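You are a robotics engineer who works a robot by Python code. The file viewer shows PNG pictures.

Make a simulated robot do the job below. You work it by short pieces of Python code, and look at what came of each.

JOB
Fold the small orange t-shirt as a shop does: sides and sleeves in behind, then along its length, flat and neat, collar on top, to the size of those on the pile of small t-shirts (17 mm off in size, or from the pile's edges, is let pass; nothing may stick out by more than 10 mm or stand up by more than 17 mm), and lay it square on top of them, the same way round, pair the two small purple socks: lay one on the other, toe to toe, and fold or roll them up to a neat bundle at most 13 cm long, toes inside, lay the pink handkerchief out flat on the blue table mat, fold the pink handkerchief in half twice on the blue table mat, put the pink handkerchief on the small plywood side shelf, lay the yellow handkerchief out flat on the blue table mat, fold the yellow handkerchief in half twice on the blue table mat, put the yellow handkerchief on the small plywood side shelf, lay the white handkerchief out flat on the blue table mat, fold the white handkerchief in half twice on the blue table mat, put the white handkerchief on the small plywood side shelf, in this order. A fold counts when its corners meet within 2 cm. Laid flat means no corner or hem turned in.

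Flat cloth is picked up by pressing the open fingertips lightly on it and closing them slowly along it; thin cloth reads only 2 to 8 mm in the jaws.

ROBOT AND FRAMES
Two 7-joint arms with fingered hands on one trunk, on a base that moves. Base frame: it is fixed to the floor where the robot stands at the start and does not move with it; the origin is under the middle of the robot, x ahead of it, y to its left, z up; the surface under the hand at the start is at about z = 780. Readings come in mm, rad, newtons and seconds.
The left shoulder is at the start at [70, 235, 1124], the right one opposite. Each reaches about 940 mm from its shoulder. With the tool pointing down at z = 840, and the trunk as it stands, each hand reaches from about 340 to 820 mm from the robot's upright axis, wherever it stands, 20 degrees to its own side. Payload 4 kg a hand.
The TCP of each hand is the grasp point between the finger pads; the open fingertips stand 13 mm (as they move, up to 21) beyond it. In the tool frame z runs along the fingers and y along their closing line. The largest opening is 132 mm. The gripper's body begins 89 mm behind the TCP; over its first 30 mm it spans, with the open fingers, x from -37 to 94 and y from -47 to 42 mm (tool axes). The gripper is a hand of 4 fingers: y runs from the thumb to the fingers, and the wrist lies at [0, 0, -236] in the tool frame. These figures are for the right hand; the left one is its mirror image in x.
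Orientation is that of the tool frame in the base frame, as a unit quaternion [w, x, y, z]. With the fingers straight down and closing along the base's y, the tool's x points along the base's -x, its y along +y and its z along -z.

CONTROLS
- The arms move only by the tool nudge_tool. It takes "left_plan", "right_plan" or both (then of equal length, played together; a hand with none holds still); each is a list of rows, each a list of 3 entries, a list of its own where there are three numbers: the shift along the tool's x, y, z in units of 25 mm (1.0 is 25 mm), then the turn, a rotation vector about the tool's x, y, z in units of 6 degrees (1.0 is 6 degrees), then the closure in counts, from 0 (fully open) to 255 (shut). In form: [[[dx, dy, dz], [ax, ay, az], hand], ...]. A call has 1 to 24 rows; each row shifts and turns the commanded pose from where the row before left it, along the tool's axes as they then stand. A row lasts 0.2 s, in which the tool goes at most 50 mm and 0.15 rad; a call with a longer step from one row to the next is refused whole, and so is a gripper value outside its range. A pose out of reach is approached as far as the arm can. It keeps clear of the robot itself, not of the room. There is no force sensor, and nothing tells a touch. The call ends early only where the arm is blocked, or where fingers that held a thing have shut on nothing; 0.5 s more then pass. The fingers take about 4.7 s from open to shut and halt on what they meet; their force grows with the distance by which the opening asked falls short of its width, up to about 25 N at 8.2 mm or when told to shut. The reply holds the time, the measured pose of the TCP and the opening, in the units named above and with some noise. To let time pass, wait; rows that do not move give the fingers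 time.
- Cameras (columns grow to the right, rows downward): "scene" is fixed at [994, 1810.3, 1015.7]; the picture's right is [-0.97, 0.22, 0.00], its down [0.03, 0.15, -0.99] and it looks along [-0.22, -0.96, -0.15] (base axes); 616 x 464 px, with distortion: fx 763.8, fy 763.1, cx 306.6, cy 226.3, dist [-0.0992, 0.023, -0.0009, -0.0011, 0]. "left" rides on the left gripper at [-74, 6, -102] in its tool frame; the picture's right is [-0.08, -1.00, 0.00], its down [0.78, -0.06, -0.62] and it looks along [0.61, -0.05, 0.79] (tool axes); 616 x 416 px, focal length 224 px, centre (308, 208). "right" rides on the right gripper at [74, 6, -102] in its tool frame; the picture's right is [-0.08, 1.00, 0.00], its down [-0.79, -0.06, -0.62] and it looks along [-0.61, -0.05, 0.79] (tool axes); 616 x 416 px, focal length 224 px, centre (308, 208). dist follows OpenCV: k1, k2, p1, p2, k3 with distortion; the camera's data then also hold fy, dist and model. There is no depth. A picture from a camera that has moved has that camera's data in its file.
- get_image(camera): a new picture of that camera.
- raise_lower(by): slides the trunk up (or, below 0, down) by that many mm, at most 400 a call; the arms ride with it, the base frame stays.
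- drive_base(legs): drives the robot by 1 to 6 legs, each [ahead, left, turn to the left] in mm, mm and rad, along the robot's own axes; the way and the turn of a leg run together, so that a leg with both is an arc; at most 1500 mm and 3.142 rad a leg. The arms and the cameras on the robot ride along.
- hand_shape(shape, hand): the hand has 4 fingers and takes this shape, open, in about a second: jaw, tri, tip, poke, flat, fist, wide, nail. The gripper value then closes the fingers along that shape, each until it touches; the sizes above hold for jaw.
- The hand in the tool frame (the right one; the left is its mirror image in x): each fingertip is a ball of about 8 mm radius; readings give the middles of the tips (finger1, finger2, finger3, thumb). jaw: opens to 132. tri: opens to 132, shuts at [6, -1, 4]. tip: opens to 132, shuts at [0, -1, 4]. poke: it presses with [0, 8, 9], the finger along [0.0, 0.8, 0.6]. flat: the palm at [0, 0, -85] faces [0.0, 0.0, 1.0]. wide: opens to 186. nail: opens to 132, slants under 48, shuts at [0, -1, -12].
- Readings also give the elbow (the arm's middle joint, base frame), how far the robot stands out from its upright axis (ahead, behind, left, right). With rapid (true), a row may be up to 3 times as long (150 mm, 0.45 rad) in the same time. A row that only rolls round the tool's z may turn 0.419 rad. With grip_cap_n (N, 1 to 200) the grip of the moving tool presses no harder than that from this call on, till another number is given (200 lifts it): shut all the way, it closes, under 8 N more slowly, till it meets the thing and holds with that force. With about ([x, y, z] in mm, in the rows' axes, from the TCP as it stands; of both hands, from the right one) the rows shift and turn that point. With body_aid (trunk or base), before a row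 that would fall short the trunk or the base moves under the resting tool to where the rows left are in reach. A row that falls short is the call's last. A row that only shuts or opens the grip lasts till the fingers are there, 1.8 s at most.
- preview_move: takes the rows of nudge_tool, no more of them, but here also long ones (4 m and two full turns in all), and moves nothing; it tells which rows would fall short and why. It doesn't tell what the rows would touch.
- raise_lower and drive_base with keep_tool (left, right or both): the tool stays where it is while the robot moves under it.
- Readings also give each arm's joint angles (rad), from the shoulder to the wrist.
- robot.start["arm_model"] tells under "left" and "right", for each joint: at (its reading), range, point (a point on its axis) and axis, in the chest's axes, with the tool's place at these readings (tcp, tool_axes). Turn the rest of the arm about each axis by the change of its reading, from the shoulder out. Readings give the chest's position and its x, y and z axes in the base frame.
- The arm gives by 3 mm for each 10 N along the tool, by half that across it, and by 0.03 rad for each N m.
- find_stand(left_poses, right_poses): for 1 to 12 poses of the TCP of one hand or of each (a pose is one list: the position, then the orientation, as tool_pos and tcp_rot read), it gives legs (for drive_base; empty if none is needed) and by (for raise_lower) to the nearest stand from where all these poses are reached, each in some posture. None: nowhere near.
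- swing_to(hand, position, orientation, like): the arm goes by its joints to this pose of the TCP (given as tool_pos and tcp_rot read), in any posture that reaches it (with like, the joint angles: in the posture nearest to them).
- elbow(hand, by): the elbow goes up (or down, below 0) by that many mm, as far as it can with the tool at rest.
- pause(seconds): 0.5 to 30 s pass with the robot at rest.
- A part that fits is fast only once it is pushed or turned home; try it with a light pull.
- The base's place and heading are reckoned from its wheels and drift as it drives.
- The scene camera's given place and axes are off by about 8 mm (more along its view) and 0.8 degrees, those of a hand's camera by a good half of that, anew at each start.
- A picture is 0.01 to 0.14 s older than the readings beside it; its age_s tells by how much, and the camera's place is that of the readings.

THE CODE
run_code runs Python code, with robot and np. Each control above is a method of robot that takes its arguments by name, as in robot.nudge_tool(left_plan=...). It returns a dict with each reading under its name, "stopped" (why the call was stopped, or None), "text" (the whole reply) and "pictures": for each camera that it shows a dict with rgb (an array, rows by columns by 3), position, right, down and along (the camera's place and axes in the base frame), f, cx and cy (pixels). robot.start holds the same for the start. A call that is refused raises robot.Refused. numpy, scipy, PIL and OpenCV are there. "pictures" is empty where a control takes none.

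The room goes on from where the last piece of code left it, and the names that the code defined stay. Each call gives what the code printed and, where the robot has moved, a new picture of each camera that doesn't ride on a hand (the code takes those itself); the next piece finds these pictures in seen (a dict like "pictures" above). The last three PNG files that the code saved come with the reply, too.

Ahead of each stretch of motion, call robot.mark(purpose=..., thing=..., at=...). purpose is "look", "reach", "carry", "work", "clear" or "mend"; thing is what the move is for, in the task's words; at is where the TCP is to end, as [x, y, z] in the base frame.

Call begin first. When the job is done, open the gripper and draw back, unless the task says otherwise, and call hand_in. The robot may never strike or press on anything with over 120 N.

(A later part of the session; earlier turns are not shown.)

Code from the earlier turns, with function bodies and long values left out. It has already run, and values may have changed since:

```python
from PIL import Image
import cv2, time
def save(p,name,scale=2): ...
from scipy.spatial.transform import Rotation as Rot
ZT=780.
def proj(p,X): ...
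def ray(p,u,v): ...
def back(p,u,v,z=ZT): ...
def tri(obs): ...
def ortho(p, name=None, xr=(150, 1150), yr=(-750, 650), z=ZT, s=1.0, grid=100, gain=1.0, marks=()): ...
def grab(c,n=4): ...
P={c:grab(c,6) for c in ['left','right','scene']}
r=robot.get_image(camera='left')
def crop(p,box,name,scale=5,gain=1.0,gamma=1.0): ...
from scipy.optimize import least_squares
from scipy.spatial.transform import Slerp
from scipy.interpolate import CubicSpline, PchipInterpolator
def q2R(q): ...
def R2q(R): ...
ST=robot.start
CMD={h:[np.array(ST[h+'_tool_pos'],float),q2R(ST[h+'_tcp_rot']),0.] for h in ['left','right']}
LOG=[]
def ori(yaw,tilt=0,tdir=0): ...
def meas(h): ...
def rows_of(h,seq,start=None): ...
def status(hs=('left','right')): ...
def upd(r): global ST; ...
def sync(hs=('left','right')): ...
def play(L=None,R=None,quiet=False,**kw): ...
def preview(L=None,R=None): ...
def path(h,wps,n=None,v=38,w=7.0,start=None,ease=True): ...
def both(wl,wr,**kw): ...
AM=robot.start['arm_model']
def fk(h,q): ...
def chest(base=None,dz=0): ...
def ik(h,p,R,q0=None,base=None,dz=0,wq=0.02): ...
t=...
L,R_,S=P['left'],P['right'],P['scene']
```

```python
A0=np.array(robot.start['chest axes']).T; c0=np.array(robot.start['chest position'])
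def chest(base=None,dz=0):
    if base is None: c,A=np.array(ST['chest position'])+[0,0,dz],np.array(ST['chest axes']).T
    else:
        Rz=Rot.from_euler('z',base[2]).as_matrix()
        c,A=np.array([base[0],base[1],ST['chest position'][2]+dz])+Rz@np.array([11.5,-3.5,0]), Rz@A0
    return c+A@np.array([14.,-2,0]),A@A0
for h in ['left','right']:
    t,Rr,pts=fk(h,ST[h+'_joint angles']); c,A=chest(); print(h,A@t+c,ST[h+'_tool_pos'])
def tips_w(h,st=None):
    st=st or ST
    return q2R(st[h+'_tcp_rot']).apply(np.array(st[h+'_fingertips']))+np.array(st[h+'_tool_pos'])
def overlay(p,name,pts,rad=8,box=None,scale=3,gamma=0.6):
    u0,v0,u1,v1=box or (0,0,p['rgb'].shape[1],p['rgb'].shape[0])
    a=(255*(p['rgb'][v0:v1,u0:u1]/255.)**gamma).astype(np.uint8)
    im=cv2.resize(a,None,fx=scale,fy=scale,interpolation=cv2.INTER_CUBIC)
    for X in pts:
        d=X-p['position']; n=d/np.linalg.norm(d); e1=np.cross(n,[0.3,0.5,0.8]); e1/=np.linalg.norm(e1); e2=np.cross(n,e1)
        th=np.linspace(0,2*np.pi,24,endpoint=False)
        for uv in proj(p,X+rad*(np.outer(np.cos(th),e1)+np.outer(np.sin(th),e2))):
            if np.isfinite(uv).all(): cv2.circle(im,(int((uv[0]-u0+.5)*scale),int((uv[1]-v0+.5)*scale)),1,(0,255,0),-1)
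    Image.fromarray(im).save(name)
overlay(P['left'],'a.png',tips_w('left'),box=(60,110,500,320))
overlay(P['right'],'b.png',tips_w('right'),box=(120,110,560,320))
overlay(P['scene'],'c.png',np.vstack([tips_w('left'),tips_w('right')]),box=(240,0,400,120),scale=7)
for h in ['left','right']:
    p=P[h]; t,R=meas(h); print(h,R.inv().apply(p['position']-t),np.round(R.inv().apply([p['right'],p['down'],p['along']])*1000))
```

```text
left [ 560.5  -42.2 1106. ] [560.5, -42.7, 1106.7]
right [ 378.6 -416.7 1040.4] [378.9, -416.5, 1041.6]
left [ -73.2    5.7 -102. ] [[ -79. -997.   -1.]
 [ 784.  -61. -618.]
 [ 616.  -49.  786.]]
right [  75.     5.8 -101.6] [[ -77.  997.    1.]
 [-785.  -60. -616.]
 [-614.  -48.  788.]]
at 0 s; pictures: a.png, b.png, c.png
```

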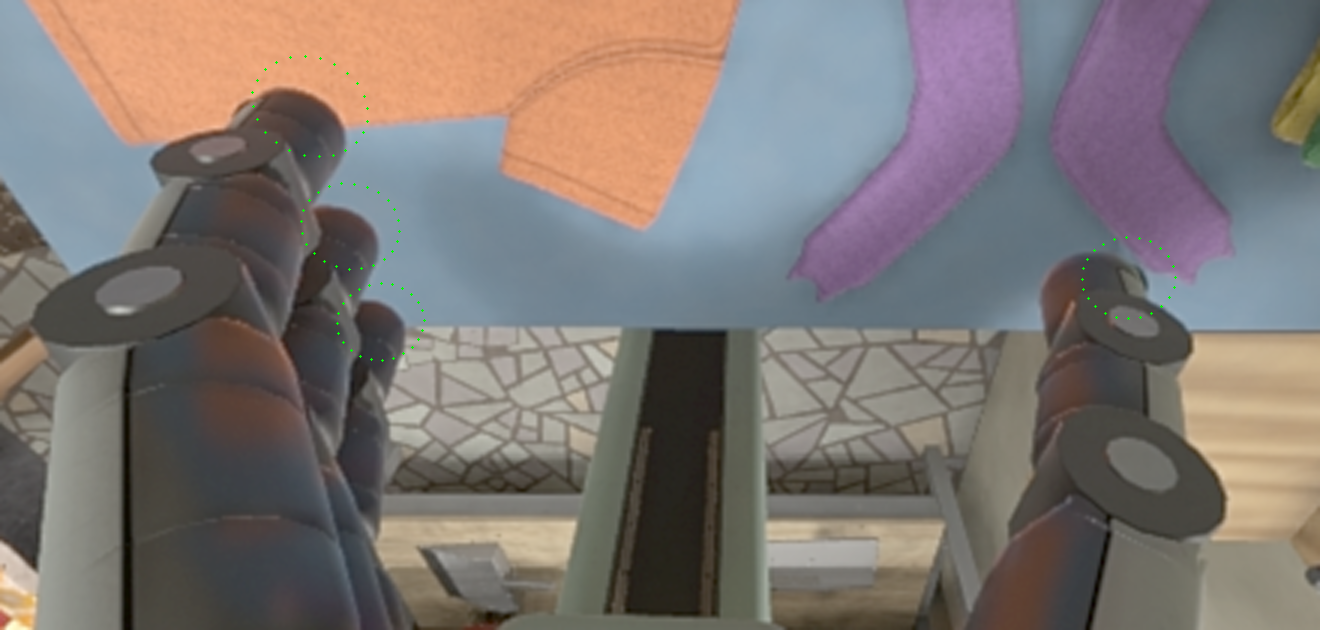

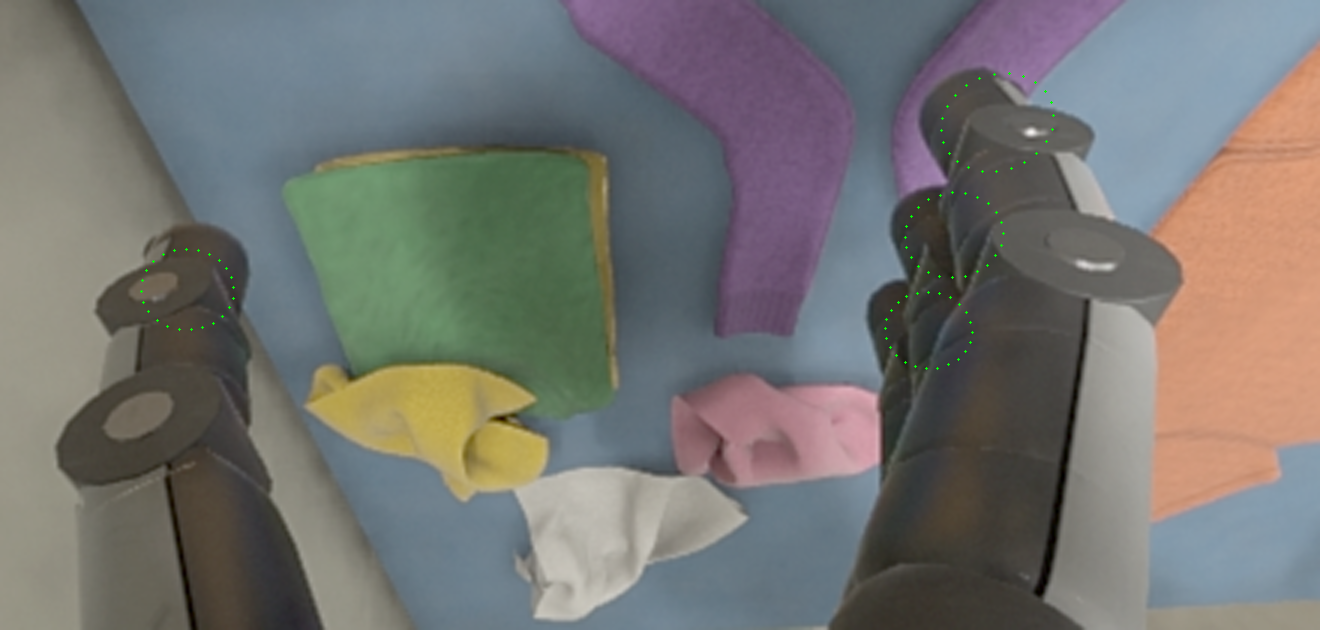

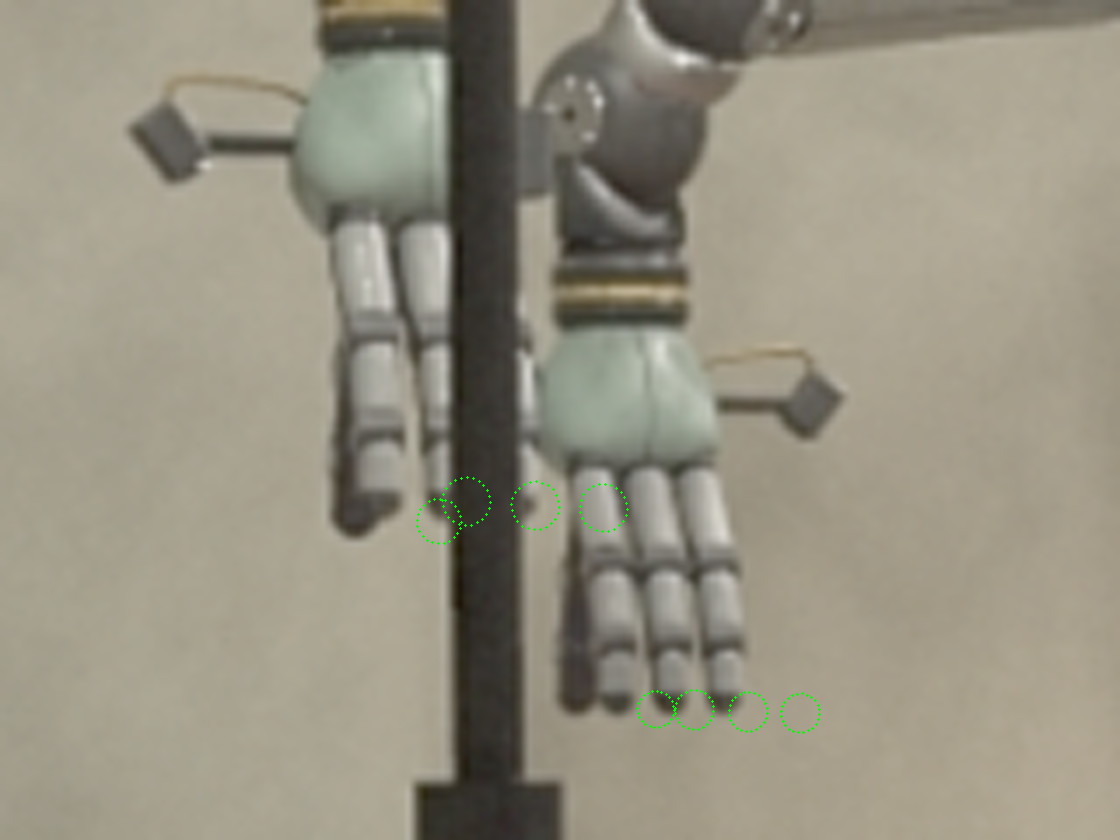

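```python
VIEWS={'L0':P['left'],'R0':P['right'],'S0':P['scene']}
for k in VIEWS: VIEWS[k]['st']={kk:v for kk,v in ST.items() if kk not in('pictures','arm_model')}
def snap(c,key,n=4):
    p=grab(c,n); p['st']={kk:v for kk,v in ST.items() if kk not in('pictures','arm_model')}; VIEWS[key]=p; return p
seq=path('right',[([545,-490,990],ori(90),90)],n=9)
preview(R=seq)
robot.mark(purpose='reach',thing='yellow handkerchief',at=[670,-505,850])
play(R=seq)
p=snap('right','R1'); save(p,'a.png'); s=snap('scene','S1')
ortho(p,'b.png',xr=(400,1000),yr=(-700,-100),z=820,s=2,grid=50)
```

```text
every row is in reach
right fingertips at the last pose, as now bent (base frame): [[520.0, -415.0, 985.0], [543.0, -415.0, 985.0], [566.0, -415.0, 985.0], [543.0, -564.0, 986.0]]
right pos [ 543.5 -488.8  990.2] err [-1.5  1.2  0.2] rot err deg [0.1 0.1 0.1] w 84.7 g 90 
   q [-0.513, 2.431, 0.264, 1.482, -1.18, 0.752, 0.417] elbow [227.9, -455.9, 1343.8] 
   tips [[22.8, 49.5, 5.4], [0.6, 49.6, 5.1], [-22.8, 49.6, 5.0], [-0.3, -51.8, 4.3]]
t 3.0 base [3.0, 1.3, 0.001] chest [15.4, -2.2, 1125.6] stopped None
at 3 s; pictures: scene, a.png, b.png
```

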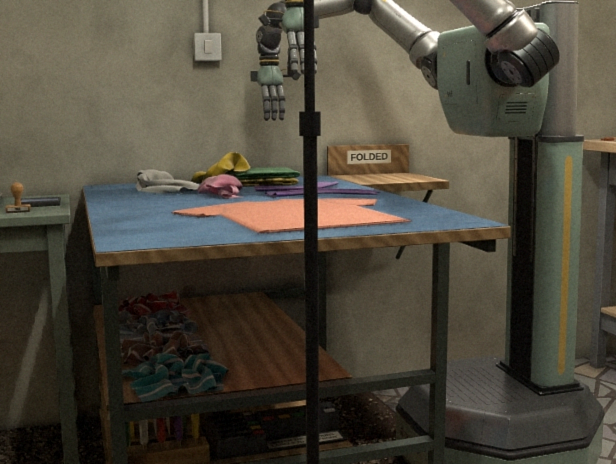

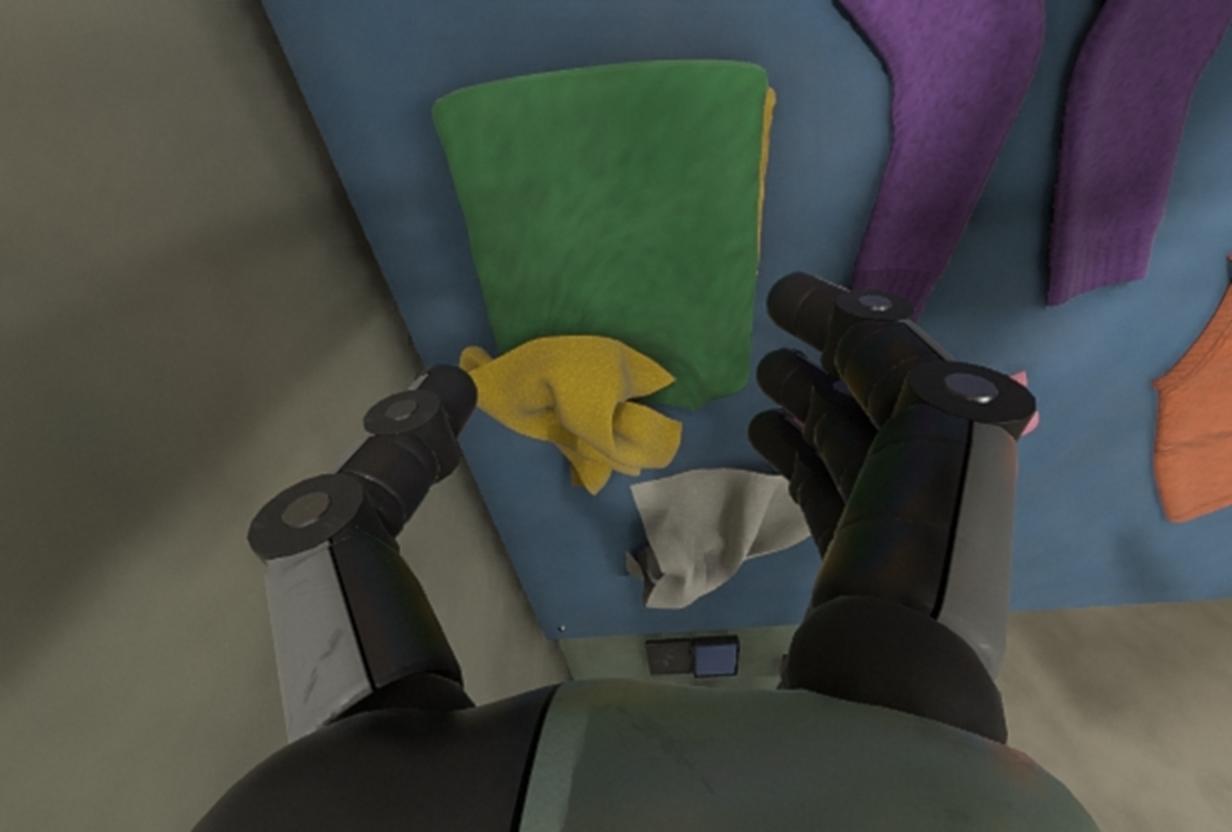

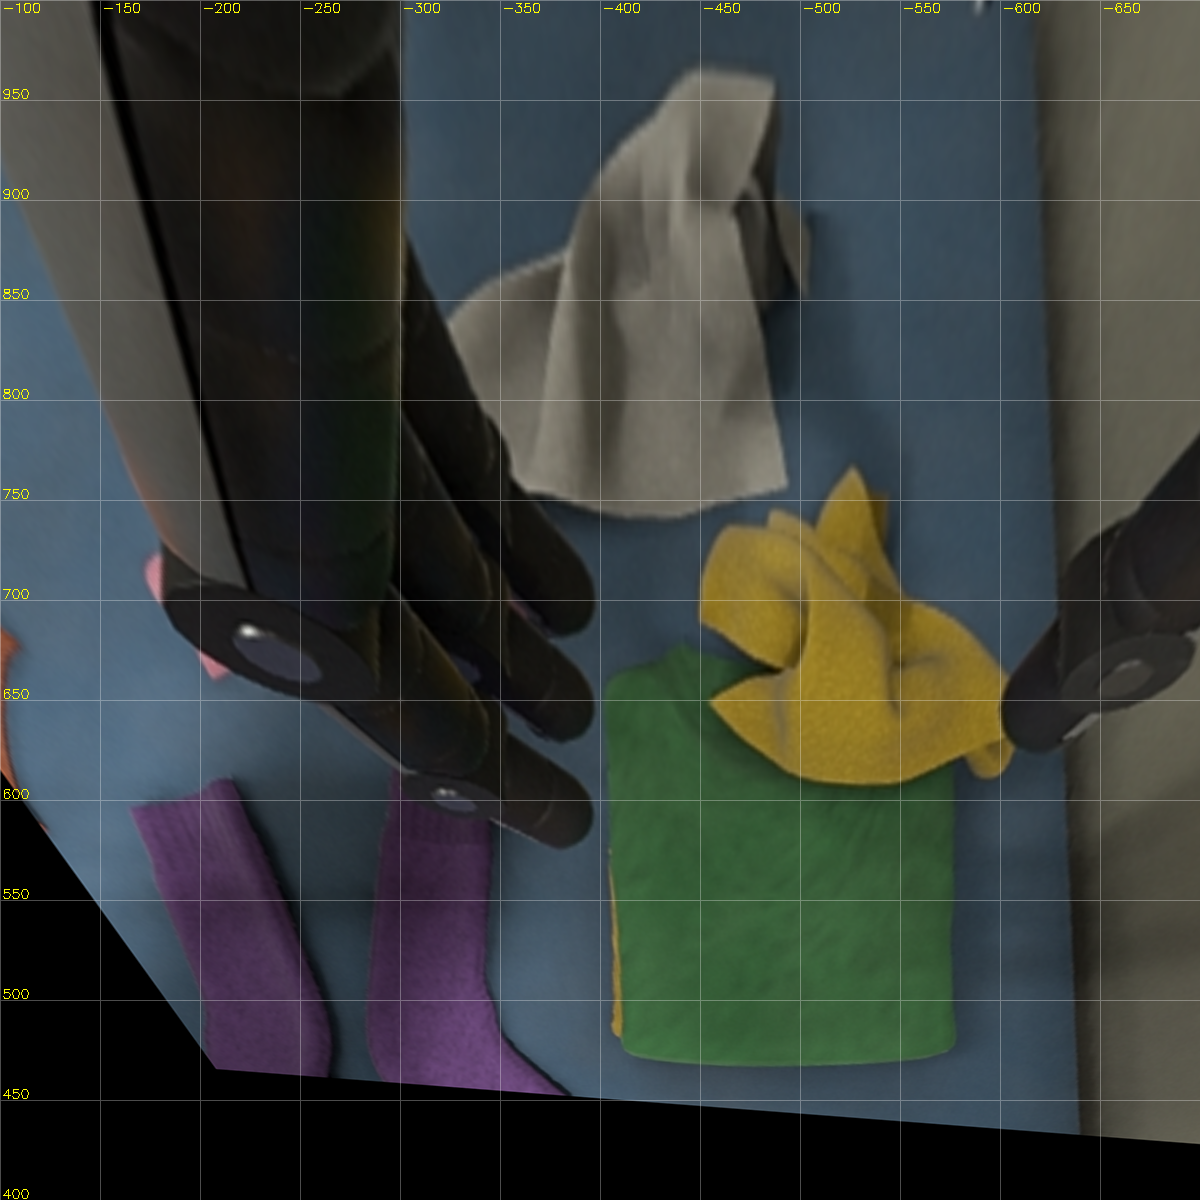

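```python
crop(VIEWS['R1'],(205,20,405,255),'a.png',5,gamma=0.7)
crop(VIEWS['S1'],(180,140,320,205),'b.png',9,gamma=0.7)
```

```text
at 3 s; pictures: a.png, b.png
```

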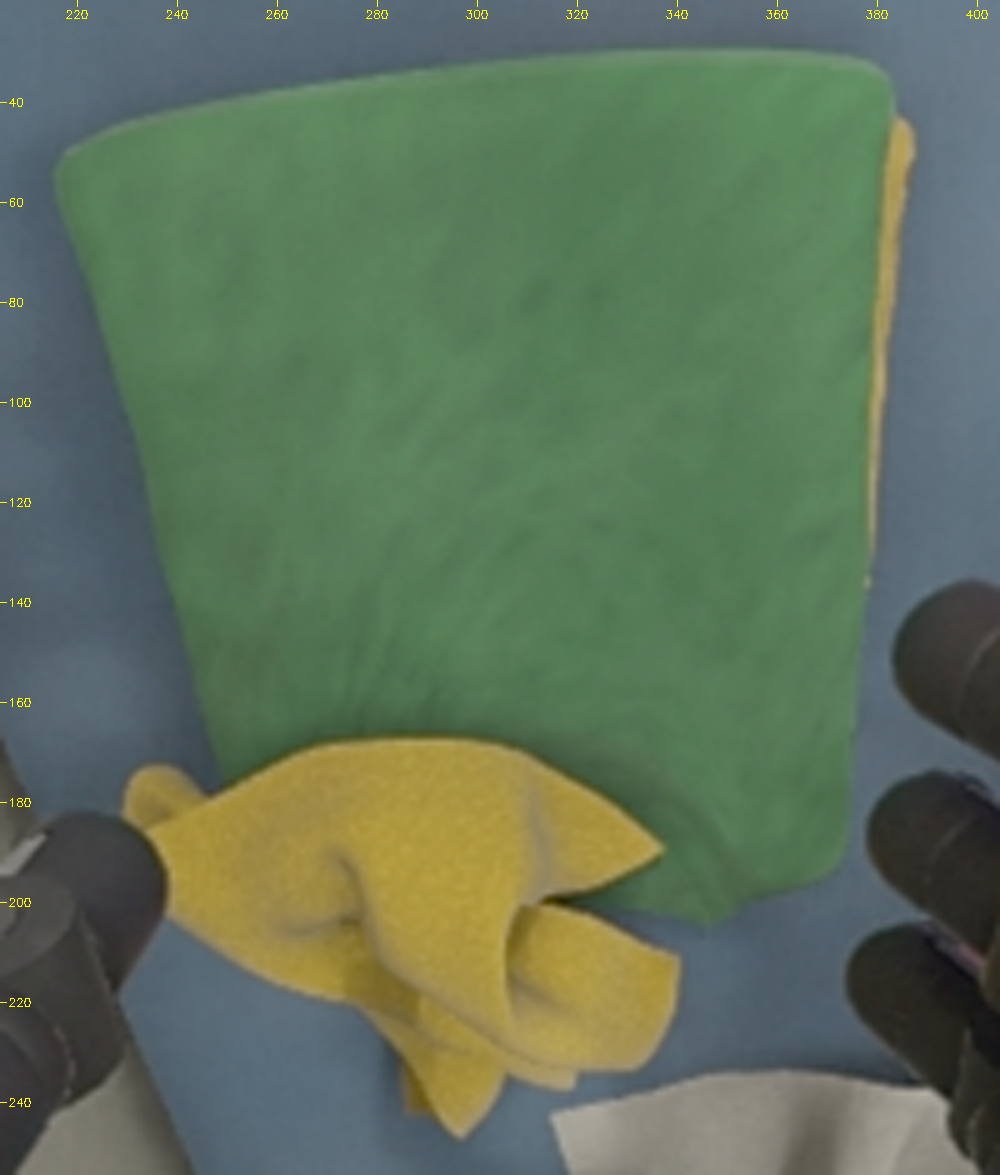

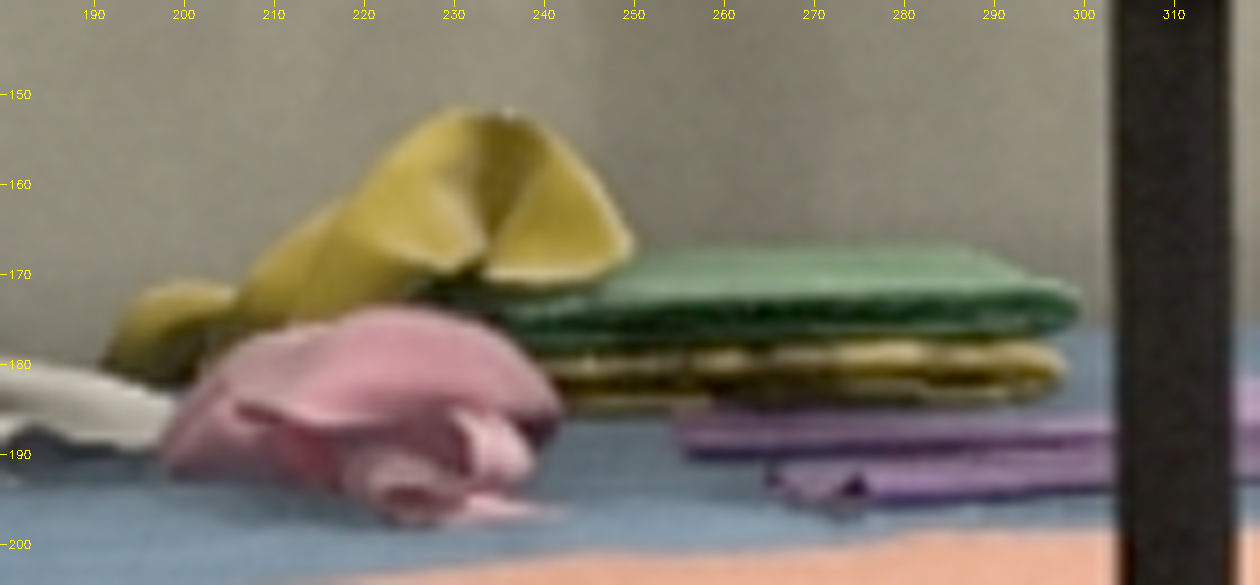

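```python
def montage(items,name,half=10,scale=9,cols=7,gamma=0.7):
    tiles=[]
    for lab,k,u,v in items:
        im=VIEWS[k]['rgb']; M=np.array([[scale,0,(half-u)*scale],[0,scale,(half-v)*scale]],float)
        t=cv2.warpAffine(im,M,(2*half*scale,2*half*scale),flags=cv2.INTER_CUBIC); t=(255*(t/255.)**gamma).astype(np.uint8)
        cv2.drawMarker(t,(half*scale,half*scale),(255,0,0),cv2.MARKER_CROSS,9,1); cv2.putText(t,f'{lab} {k}',(2,12),0,0.42,(255,255,255),1); cv2.rectangle(t,(0,0),(t.shape[1]-1,t.shape[0]-1),(0,0,0),1); tiles.append(t)
    while len(tiles)%cols: tiles.append(np.zeros_like(tiles[0]))
    Image.fromarray(np.vstack([np.hstack(tiles[i:i+cols]) for i in range(0,len(tiles),cols)])).save(name)
TR=dict(
corner=[('L0',552,221),('R0',123,61)],
farR=[('R0',262.5,324.5),('R1',274,320),('S0',83,186)],
screw=[('R0',268.3,321.3),('R1',281,314)],
neck=[('L0',601,18),('R0',306,249),('R1',346,204.5)],
y1=[('L0',597,55),('R0',298,242.3),('R1',337.5,189.5),('S0',234,170.5)],
wc=[('R0',291,272.5),('R1',315,242)],
Ac1=[('L0',357.5,69.5),('R1',572,138),('S0',275,194)],
Ac2=[('L0',392,57),('R1',524,152)],
sA1=[('L0',322.5,202),('R0',549.5,44.5)],
sA2=[('L0',334,210),('R0',537.5,28),('S0',381,192.5)],
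sB1=[('L0',471,194),('R0',299,99.5)],
sB2=[('L0',457.5,204),('R0',311,77.5),('S0',337,182)],
cuff1=[('L0',452.5,57),('R0',383.5,221),('S0',255,188.5)],
cuff2=[('L0',486,63.5),('R0',358.5,221.5)],
sl1=[('L0',276,186),('S0',376,198.7)],
ua=[('L0',228.5,148.5),('S0',356,204.5)],
hemn=[('L0',103,157),('S0',411,220)],
npn=[('L0',320.5,74),('R1',615,128)],
fsl=[('R1',585,261),('S0',171.5,212)],
shelf=[('L0',591.5,253),('R0',51,67.5),('S0',327,145.5)],
)
montage([(n,)+o for n,t in TR.items() for o in t],'a.png',cols=8)
```

```text
at 3 s; pictures: a.png
```

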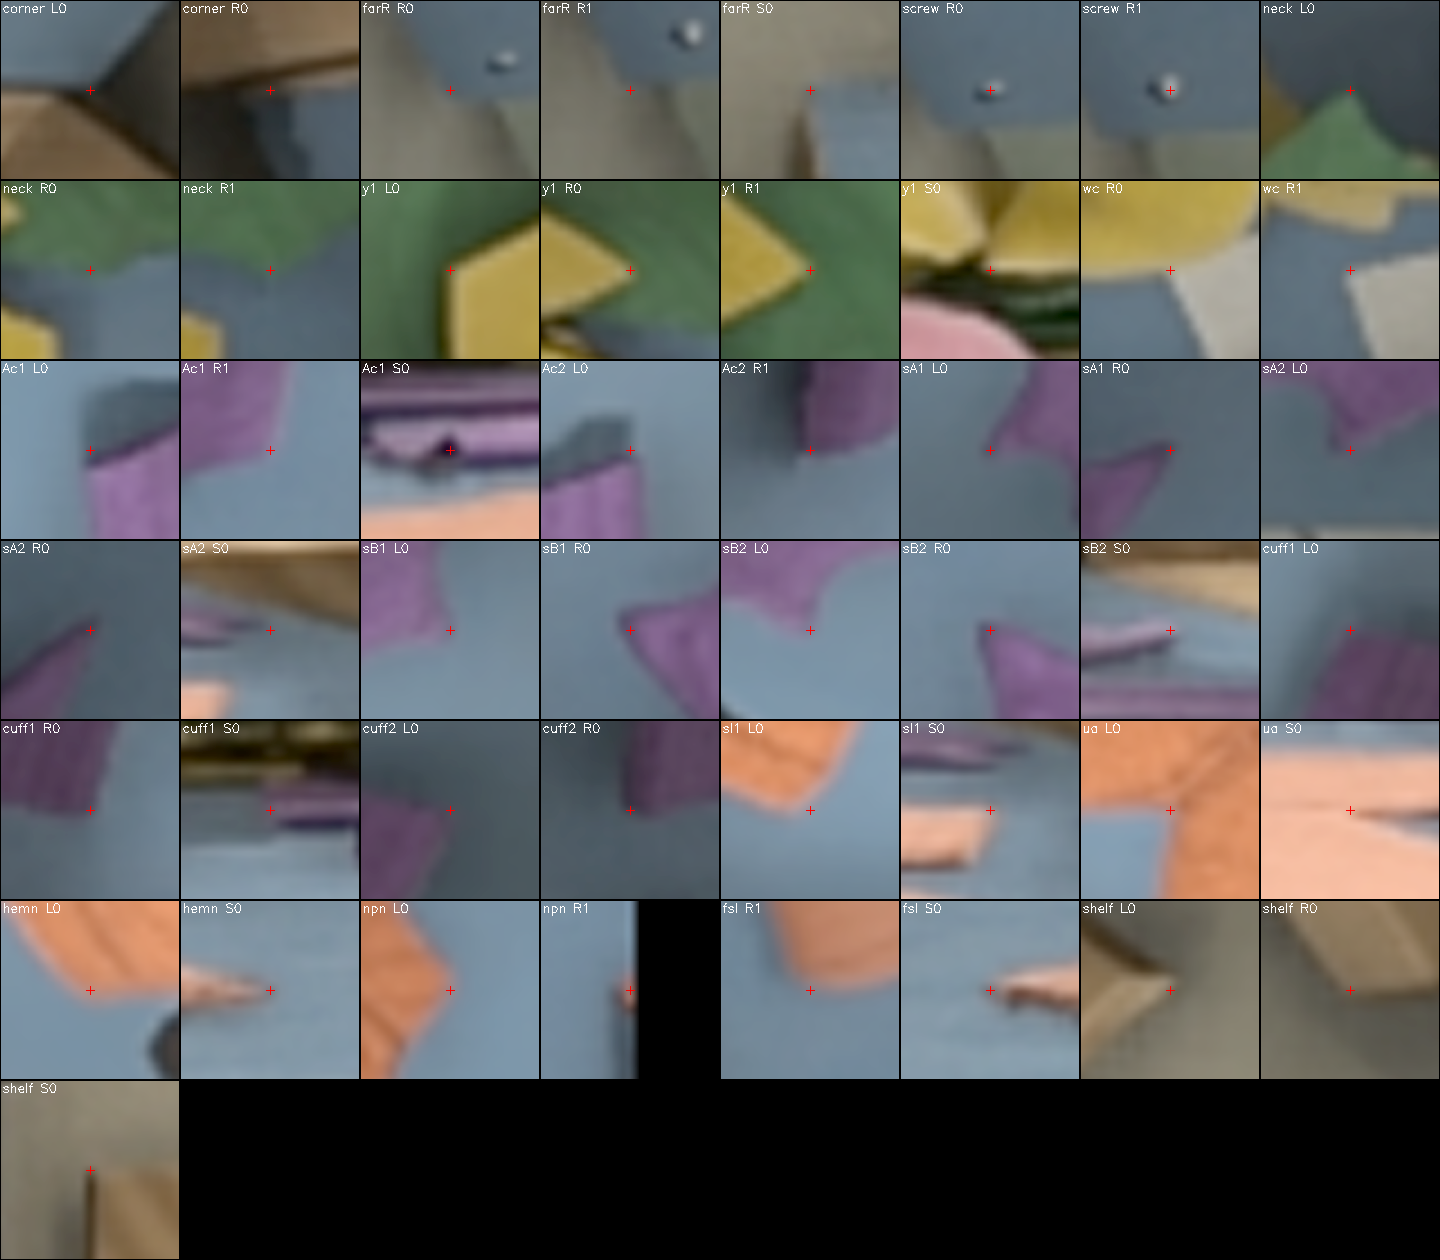

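```python
TR=dict(
corner=[('L0',552.5,221.3),('R0',120.5,61.8)],
farR=[('R0',262.3,325.5),('R1',274.5,319.3),('S0',82.5,185.5)],
screw=[('R0',268,321.3),('R1',280.5,314)],
neck=[('L0',601,18.3),('R0',307.5,249.5),('R1',346.5,205)],
y1=[('L0',597,55),('R0',298,242.3),('R1',337.5,189.5),('S0',234,170.5)],
wc=[('R0',291,272.5),('R1',314.5,242.5)],
Ac1=[('L0',357.2,71.2),('R1',572.5,138.5),('S0',275,194)],
Ac2=[('L0',392.5,57.8),('R1',523,153)],
sA1=[('L0',322.3,202.3),('R0',549.8,43.8)],
sA2=[('L0',332.7,210.2),('R0',538,26.5),('S0',380,192)],
sB1=[('L0',471,194.3),('R0',297.7,98)],
sB2=[('L0',456.8,204.8),('R0',309.8,76.5),('S0',337.5,181.7)],
cuff1=[('L0',452.5,56.5),('R0',383.7,221.5),('S0',254.7,188.5)],
cuff2=[('L0',486.5,63.5),('R0',358,222)],
sl1=[('L0',274.5,186.8),('S0',376.5,198.7)],
ua=[('L0',228.5,148.5),('S0',356,204.5)],
hemn=[('L0',102.5,158.7),('S0',411,220)],
fsl=[('R1',584,261),('S0',171.5,212)],
shelf=[('L0',591.8,251.8),('R0',50.5,68),('S0',327,145.5)],
)
# fingertip observations: (view, hand, tip index, u, v, sigma)
def pt(k,h,i): return proj(VIEWS[k],tips_w(h,VIEWS[k]['st'])[i])
TIPO=[('R1','right',0,398,150.5,2),('R1','right',1,390.9,186.5,2),('R1','right',2,385.1,215.5,2),('R1','right',3,223,197,2.5)]
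for k,h,i,d,s in [('L0','left',0,(-7.3,10.7),2),('L0','left',1,(-6.7,7),2),('L0','left',2,(-6,5.3),2),('L0','left',3,(-11,8),2.5),('R0','right',0,(-7,-1.7),2),('R0','right',1,(-5,-2),2),('R0','right',2,(-6,-3.7),2),('R0','right',3,(2,-5.5),2.5),
   ('S0','right',1,(-11,-1.7),1.3),('S0','right',3,(-11.4,-1.7),1.3),('S0','left',0,(-13,-0.5),1.3),('S0','left',3,(-12,-1),1.3)]:
    TIPO.append((k,h,i,*(pt(k,h,i)+d),s))
CAL={c:np.zeros(6) for c in ['left','right','scene']}
def corr(p,c=None,extra=None):
    c=CAL[p['cam']] if c is None else c
    q=dict(p); M=np.stack([p['right'],p['down'],p['along']],1); U,_,Vt=np.linalg.svd(M); M=U@Vt
    pos=p['position']+M@c[:3]; M=M@Rot.from_rotvec(np.radians(c[3:])).as_matrix()
    if extra is not None: pos=pos+extra[:3]; M=Rot.from_rotvec(np.radians(extra[3:])).as_matrix()@M
    q['position']=pos; q['right'],q['down'],q['along']=M.T; return q
def BA(TR,TIPO,verbose=True,zs={}):
    names=list(TR); vk=sorted({o[0] for t in TR.values() for o in t if VIEWS[o[0]]['cam']!='scene'})
    X0=[tri([(corr(VIEWS[k]),u,v) for k,u,v in TR[n]])[0] for n in names]
    cams=['left','right','scene']
    def un(x): return {c:x[6*i:6*i+6] for i,c in enumerate(cams)},{k:x[18+6*i:24+6*i] for i,k in enumerate(vk)},x[18+6*len(vk):].reshape(-1,3)
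    def f(x,det=False):
        C,E,X=un(x); r=[]
        V={k:corr(VIEWS[k],C[VIEWS[k]['cam']],E.get(k)) for k in {o[0] for t in TR.values() for o in t}}
        for n,Xi in zip(names,X):
            e=[(proj(V[k],Xi)-[u,v]) for k,u,v in TR[n]]; r+=[a/0.7 for a in e]
            if n in zs: r.append([(Xi[2]-zs[n][0])/zs[n][1]])
            if det: print(n,Xi,*e)
        for k,h,i,u,v,s in TIPO:
            e=proj(corr(VIEWS[k],C[VIEWS[k]['cam']]),tips_w(h,VIEWS[k]['st'])[i])-[u,v]; r.append(e/s)
            if det: print(k,h,i,e,end='; ')
        for c in cams: r.append(C[c]/([3,3,4,.4,.4,.4] if c!='scene' else [6,6,10,.7,.7,.7]))
        for k in vk: r.append(E[k]/[2,2,2,.2,.2,.2])
        return np.concatenate(r)
    x0=np.concatenate([CAL[c] for c in cams]+[np.zeros(6*len(vk))]+X0)
    s=least_squares(f,x0,loss='soft_l1',f_scale=2)
    C,E,X=un(s.x)
    if verbose:
        f(s.x,True); print(); 
        with np.printoptions(precision=2): print(C,E,s.cost)
    return C,E,dict(zip(names,X))
C,E,XP=BA(TR,TIPO)
CAL.update(C)
cv=lambda k: corr(VIEWS[k])
print(tri([(cv('S1'),235,152),(cv('R1'),303,208)]),tri([(cv('S1'),230,152),(cv('R1'),298,218)]))
print('green',tri([(cv('L0'),494,164),(cv('R0'),315.5,162.5),(cv('R1'),383,33),(cv('S0'),299.5,173.5)]),tri([(cv('L0'),583,166.5),(cv('R0'),214,170.5),(cv('R1'),215,51)]))
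```

```text
corner [ 320.3 -667.7  790. ] [-0.3  0.1] [-0.2  0.2]
farR [1111.3 -621.3  785.6] [ 0.8 -0.1] [-0.6 -0.2] [-0.1 -0.3]
screw [1081.  -598.2  786.1] [0.1 0.1] [-0.1 -0.1]
neck [ 686.6 -437.1  814.5] [-0.4  0.1] [-0.2  0.6] [-0.3  0.4]
y1 [ 647.6 -453.3  826.9] [ 0.1 -0.3] [0.3 0.2] [-0.2  0.1] [4.7 0.5]
wc [ 795.  -490.1  791.5] [-1.1 -0.9] [0.8 0.6]
Ac1 [ 603.1 -125.5  791.9] [ 0.2 -0.4] [ 0.1 -0.3] [ 0.2 -0.1]
Ac2 [ 623.8 -178.   787.5] [ 0.1 -0.1] [ 0.1 -0.1]
sA1 [335.7 -97.3 783.1] [-0.2  0.2] [-0.1  0. ]
sA2 [ 316.4 -124.6  785.7] [0.  0.1] [0. 0.] [-0.1  0.1]
sB1 [ 380.8 -432.5  784.3] [-0.3  0.2] [-0.2  0.2]
sB2 [ 353.  -412.2  787.8] [ 0.4 -0.1] [ 0.2 -0.2] [-0.2  0.1]
cuff1 [ 631.5 -269.8  791. ] [0.3 0.1] [0.3 0.2] [0.1 0.5]
cuff2 [ 626.3 -325.4  793.7] [ 0.1 -0. ] [ 0.2 -0.2]
sl1 [373.3  12.6 786. ] [-0.  0.] [-0.  0.]
ua [455.4 101.3 785.5] [-0.1  0.2] [-0.3  0.1]
hemn [417.4 360.  784.3] [ 0.1 -0.2] [ 0.2 -0.2]
fsl [885.   83.1 785.5] [ 0.  -0.4] [-0.3 -0.3]
shelf [ 316.1 -672.8  885.1] [0.1 0.1] [ 0.1 -0.2] [-0.8 -0.1]
R1 right 0 [-0.6  0.8]; R1 right 1 [-0.   0.4]; R1 right 2 [-0.1  1.6]; R1 right 3 [-0.4  0. ]; L0 left 0 [ 0.1 -1. ]; L0 left 1 [0.3 0.8]; L0 left 2 [0.2 1.2]; L0 left 3 [ 0.2 -1.7]; R0 right 0 [ 0.6 -0.1]; R0 right 1 [-0.8 -1. ]; R0 right 2 [ 0.4 -0. ]; R0 right 3 [ 0.6 -1.8]; S0 right 1 [-0.7 -0.4]; S0 right 3 [-0.2 -0.3]; S0 left 0 [ 0.7 -0.8]; S0 left 3 [-0.2 -0.4]; 
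{'left': array([ 5.65, -3.69, -2.45,  0.11, -0.17,  0.2 ]), 'right': array([-0.14,  3.53, -4.58,  0.08,  0.38, -0.89]), 'scene': array([ 3.17, -2.94, -0.21, -0.2 ,  0.66,  0.81])} {'L0': array([ 1.25, -0.61, -0.08,  0.01, -0.03, -0.12]), 'R0': array([-0.18,  1.02,  0.17,  0.07,  0.02,  0.07]), 'R1': array([-0.46, -0.45,  1.33, -0.11,  0.03,  0.14])} 29.739683191802108
(array([ 645.7, -501.8,  877.8]), [array([1.5, 1.1]), array([-0.5,  4.3])]) (array([ 660.6, -509.3,  878. ]), [array([1.2, 1. ]), array([-0.4,  3.6])])
green (array([ 471.2, -411.2,  817.5]), [array([-0. , -0.3]), array([ 0.3, -0. ]), array([-0.3, -1.2]), array([-0.2, -0.1])]) (array([ 476.8, -581.2,  819.1]), [array([-1.7,  0.4]), array([-0. ,  0.9]), array([-1. ,  0.3])])
at 3 s; pictures: none, as the robot has not moved
```

```python
def hold(h,n,g=None):
    p,R,g0=CMD[h]; return [(p.copy(),R,g0 if g is None else g)]*n
seq=path('right',[([640,-510,915],ori(90),100),([655,-512,853],ori(90),100)],v=30)
preview(R=seq)
robot.mark(purpose='reach',thing='yellow handkerchief',at=[655,-512,853])
e=seq[-1]
seq+=[(e[0],e[1],180),(e[0],e[1],255)]
play(R=seq)
p=snap('right','R2'); save(p,'a.png'); s=snap('scene','S2'); crop(s,(150,60,350,210),'b.png',6,gamma=0.7)
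```

```text
right hand would fall short: row 7 (row 7: joint 1, 2 at its end (1 is at the shoulder); short by 13.0 mm and 0.0 rad; another posture of the arm reaches the last pose; with body_aid the robot looks for a place from which the rows are in reach)
right fingertips at the last pose, as now bent (base frame): [[630.0, -461.0, 848.0], [653.0, -461.0, 848.0], [676.0, -461.0, 848.0], [653.0, -563.0, 849.0]]
right pos [ 643.5 -509.6  893.3] err [-11.5   2.4  40.3] rot err deg [-0.1 -0.2  0.1] w 79.4 g 255 
   q [-1.1, 2.501, 0.637, 0.869, -1.3, 0.684, 0.15] elbow [340.0, -428.0, 1232.1] 
   tips [[23.7, 48.0, 4.8], [0.5, 48.0, 5.3], [-23.6, 47.9, 5.0], [-0.8, -48.1, 4.0]]
t 5.4 base [3.0, 1.3, 0.001] chest [15.7, -2.2, 1124.1] stopped None
at 5 s; pictures: scene, a.png, b.png
```

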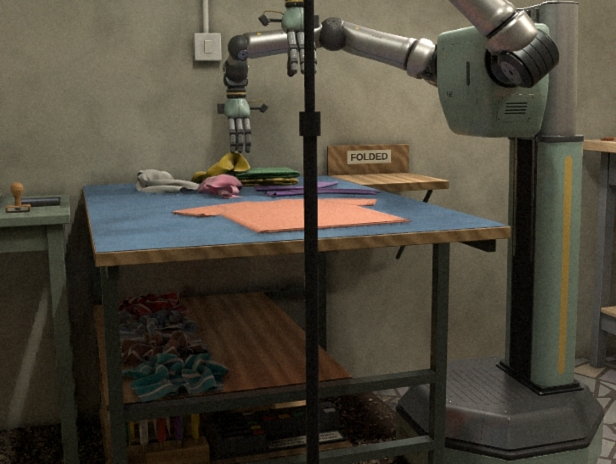

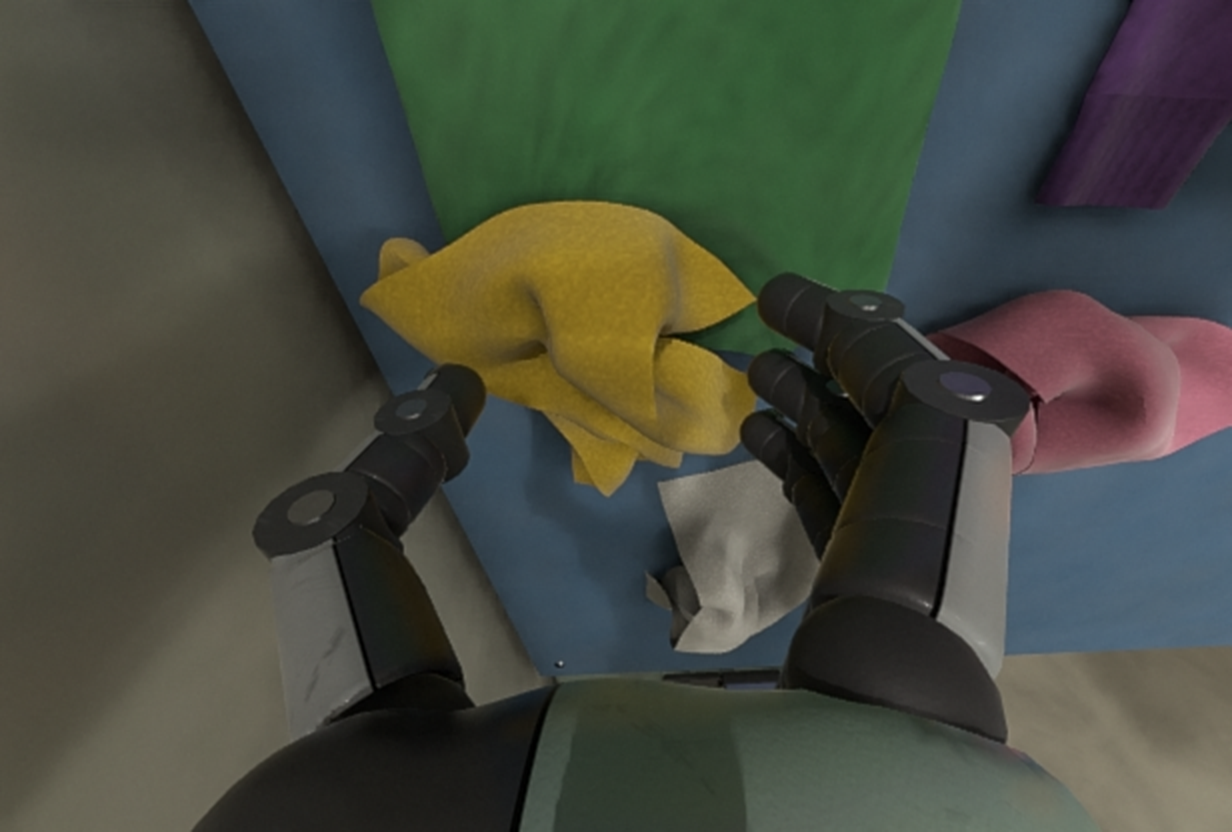

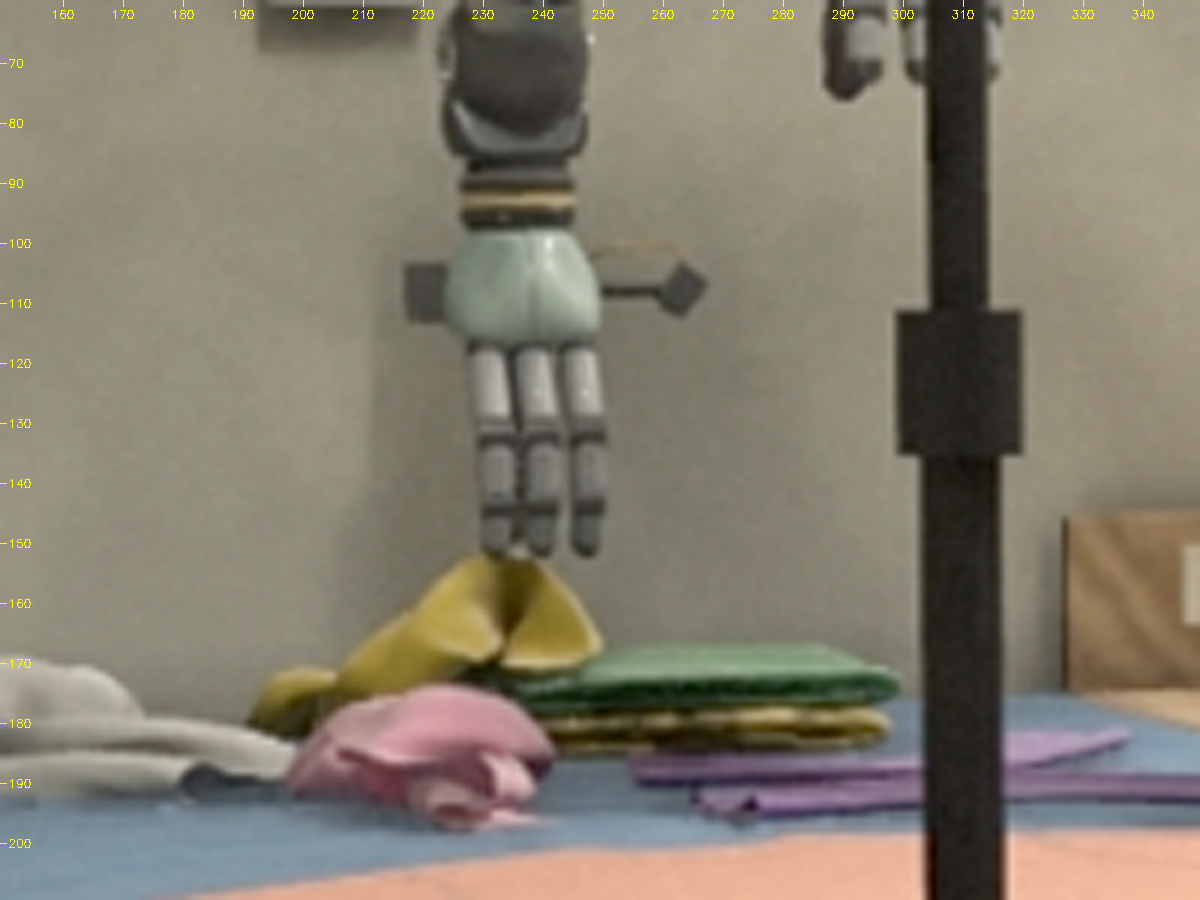

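```python
print(ST['text'])
sync(['right']); CMD['right'][2]=100
for tilt in [8,15,25]:
    seq=path('right',[([655,-512,853],ori(90,tilt,-10),100)],v=20,w=5); preview(R=seq)
def family(h,p,R,base=None,dz=0,n=25):
    rg=np.array(AM[h]['range']); rs=np.random.RandomState(0); out=[]
    for i in range(n):
        q,e,a,pts=ik(h,p,R,q0=rs.uniform(rg[:,0],rg[:,1]),base=base,dz=dz,wq=0.003)
        if e<1 and a<1: out.append((q,pts[3],min((q-rg[:,0]).min(),(rg[:,1]-q).min())))
    out.sort(key=lambda o:o[1][2])
    with np.printoptions(precision=2):
        for q,el,m in out: print(q,np.round(el),round(m,2))
family('right',[655,-512,853],ori(90))
print(); family('right',[500,-200,795],ori(180))
```

```text
time_s: 5.4
left_tool_pos: [560.3, -42.5, 1107.1]
left_tcp_rot: [0.01, 0.004, 1.0, 0.001]
left_width: 131.9
left_shape: jaw
left_fingertips: [[-23.5, 73.6, 4.7], [0.3, 74.1, 5.5], [23.9, 74.5, 5.5], [-0.2, -75.7, 4.3]]
left_joint angles: [2.48, -0.188, -2.204, 1.103, -1.339, 1.114, -2.019]
left_elbow: [291.0, 144.9, 1377.3]
right_tool_pos: [643.5, -509.6, 893.3]
right_tcp_rot: [0.002, -0.001, 1.0, -0.001]
right_width: 79.4
right_shape: jaw
right_fingertips: [[23.7, 48.0, 4.8], [0.5, 48.0, 5.3], [-23.6, 47.9, 5.0], [-0.8, -48.1, 4.0]]
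right_joint angles: [-1.1, 2.501, 0.637, 0.869, -1.3, 0.684, 0.15]
right_elbow: [340.0, -428.0, 1232.1]
right hand out of reach, approached as far as the arm can: row 7 (row 7: joint 1, 2 at its end (1 is at the shoulder); short by 13.0 mm and 0.0 rad)
right joints allow a turn about the tool's z of: [2.793, -3.142]
trunk travel left (down, up): [-603.0, 337.0]
robot x, y, heading: [3.0, 1.3, 0.001]
stands out: [690.0, 290.0, 300.0, 590.0]
chest position: [15.7, -2.2, 1124.1]
chest axes: [[0.9999, 0.0, -0.014], [0.0001, 1.0, 0.0019], [0.014, -0.0019, 0.9999]]
every row is in reach
right fingertips at the last pose, as now bent (base frame): [[633.0, -464.0, 843.0], [656.0, -464.0, 847.0], [679.0, -464.0, 850.0], [656.0, -561.0, 850.0]]
every row is in reach
right fingertips at the last pose, as now bent (base frame): [[635.0, -464.0, 840.0], [657.0, -464.0, 846.0], [679.0, -464.0, 852.0], [656.0, -561.0, 851.0]]
every row is in reach
right fingertips at the last pose, as now bent (base frame): [[637.0, -465.0, 835.0], [658.0, -465.0, 845.0], [679.0, -464.0, 854.0], [656.0, -561.0, 853.0]]
[ 1.84  0.61 -2.27  0.63 -1.41  0.56 -0.01] [ 379. -418. 1177.] 0.06
[1.82 0.26 2.11 0.68 1.37 0.61 2.21] [ 409. -352. 1183.] 0.1
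[1.85 0.25 2.16 0.72 1.31 0.65 2.16] [ 408. -350. 1190.] 0.15
[1.89 0.25 2.25 0.8  1.2  0.73 2.06] [ 407. -347. 1202.] 0.26
[1.9  0.25 2.26 0.81 1.18 0.74 2.04] [ 406. -347. 1204.] 0.28
[2.   0.26 2.45 0.96 0.88 0.87 1.79] [ 398. -347. 1232.] 0.11

[ 1.68  0.73 -1.74  1.92 -1.45  0.03 -0.38] [ 365. -445. 1144.] 0.02
[ 1.68  0.73 -1.74  1.92 -1.45  0.03 -0.38] [ 365. -445. 1144.] 0.02
[ 1.68  0.73 -1.74  1.92 -1.45  0.03 -0.38] [ 365. -445. 1144.] 0.02
[ 1.68  0.73 -1.74  1.92 -1.45  0.03 -0.38] [ 365. -445. 1144.] 0.02
[ 1.68  0.73 -1.74  1.92 -1.45  0.03 -0.38] [ 365. -445. 1144.] 0.02
[-1.1   2.54  0.89  1.97 -1.06  0.19 -0.28] [ 363. -415. 1237.] 0.03
[-1.09  2.54  0.89  1.97 -1.06  0.19 -0.28] [ 363. -414. 1238.] 0.03
[-1.09  2.55  0.87  1.97 -1.05  0.2  -0.28] [ 363. -413. 1240.] 0.02
[-1.09  2.55  0.87  1.97 -1.05  0.2  -0.28] [ 363. -413. 1240.] 0.02
at 5 s; pictures: scene
```

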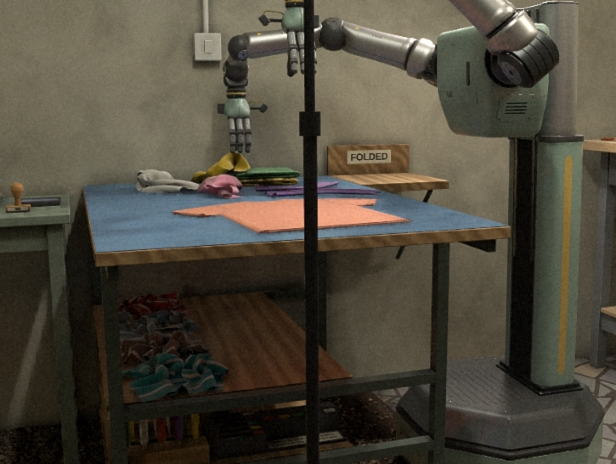

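```python
def check(L=None,R=None,show=True,**kw):
    args={h+'_plan':rows_of(h,s[:24]) for h,s in (('left',L),('right',R)) if s is not None}
    if len(args)==2:
        n=max(len(a) for a in args.values())
        for k in args: args[k]+=[[[0,0,0],[0,0,0],args[k][-1][2]]]*(n-len(args[k]))
    r=robot.preview_move(**args,**kw); ok='every row is in reach' in r['text'] and 'short' not in r['text']
    if show or not ok: print('\n'.join(l for l in r['text'].split('\n') if 'fingertips at' not in l))
    return ok
def play(L=None,R=None,quiet=False,force=False,**kw):
    seqs={h:list(s) for h,s in (('left',L),('right',R)) if s is not None}
    n=max(len(s) for s in seqs.values())
    for h in seqs: seqs[h]+= [seqs[h][-1]]*(n-len(seqs[h]))
    for i in range(0,n,24):
        if not force and not check(L=seqs['left'][i:i+24] if 'left' in seqs else None,R=seqs['right'][i:i+24] if 'right' in seqs else None,show=False):
            raise RuntimeError('not run: preview fails at chunk %d'%i)
        args={h+'_plan':rows_of(h,s[i:i+24]) for h,s in seqs.items()}
        r=robot.nudge_tool(**args,**kw); upd(r)
        for h,s in seqs.items():
            e=s[i:i+24][-1]; CMD[h]=[np.array(e[0],float),e[1],e[2]]
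        extra=[l for l in r['text'].split('\n') if not l.startswith(('time_s','left_','right_','trunk travel','robot x','stands out','chest ')) and 'joints allow' not in l]
        if extra: print(extra)
        if r['stopped'] or 'out of reach' in r['text']:
            print('STOPPED',r['stopped']); status(seqs.keys()); sync(seqs.keys()); raise RuntimeError('stopped')
    if not quiet: status(seqs.keys())
    return True
Rg=ori(90,15,-10)
seq=path('right',[([655,-512,856],Rg,100)],v=18,w=5); e=seq[-1]
seq+=[(e[0],e[1],180),(e[0],e[1],255)]
play(R=seq)
robot.mark(purpose='carry',thing='yellow handkerchief',at=[850,-100,850])
seq=path('right',[([662,-510,930],Rg,255),([680,-490,1030],ori(90,25,0),255)],v=25)
play(R=seq)
p=snap('right','R3'); save(p,'a.png'); s=snap('scene','S3'); crop(s,(130,20,370,210),'b.png',5,gamma=0.7)
```

```text
right pos [ 655.1 -512.2  855.8] err [ 0.1 -0.2 -0.2] rot err deg [ 0.1 -0.2  0. ] w 6.3 g 255 
   q [-0.991, 2.243, 0.665, 1.311, -0.984, 0.302, 0.417] elbow [277.0, -495.1, 1229.1] 
   tips [[22.6, 0.9, 0.3], [0.2, 12.6, 5.0], [-23.4, 0.6, 1.0], [0.5, -2.2, -1.7]]
t 9.3 base [3.0, 1.3, 0.001] chest [15.4, -2.4, 1123.8] stopped None
right pos [ 679.4 -490.5 1029.9] err [-0.6 -0.5 -0.1] rot err deg [ 0.  -0.2 -0.1] w 0.0 g 255 
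   q [-0.705, 2.255, 0.724, 1.309, -1.127, 0.375, 0.398] elbow [241.0, -491.9, 1288.0] 
   tips [[24.0, -5.2, 0.1], [0.3, 13.4, 7.1], [-23.9, -4.8, 0.5], [-0.2, 0.7, -0.8]]
t 12.4 base [3.0, 1.3, 0.001] chest [15.5, -2.5, 1124.9] stopped None
at 14 s; pictures: scene, a.png, b.png
```

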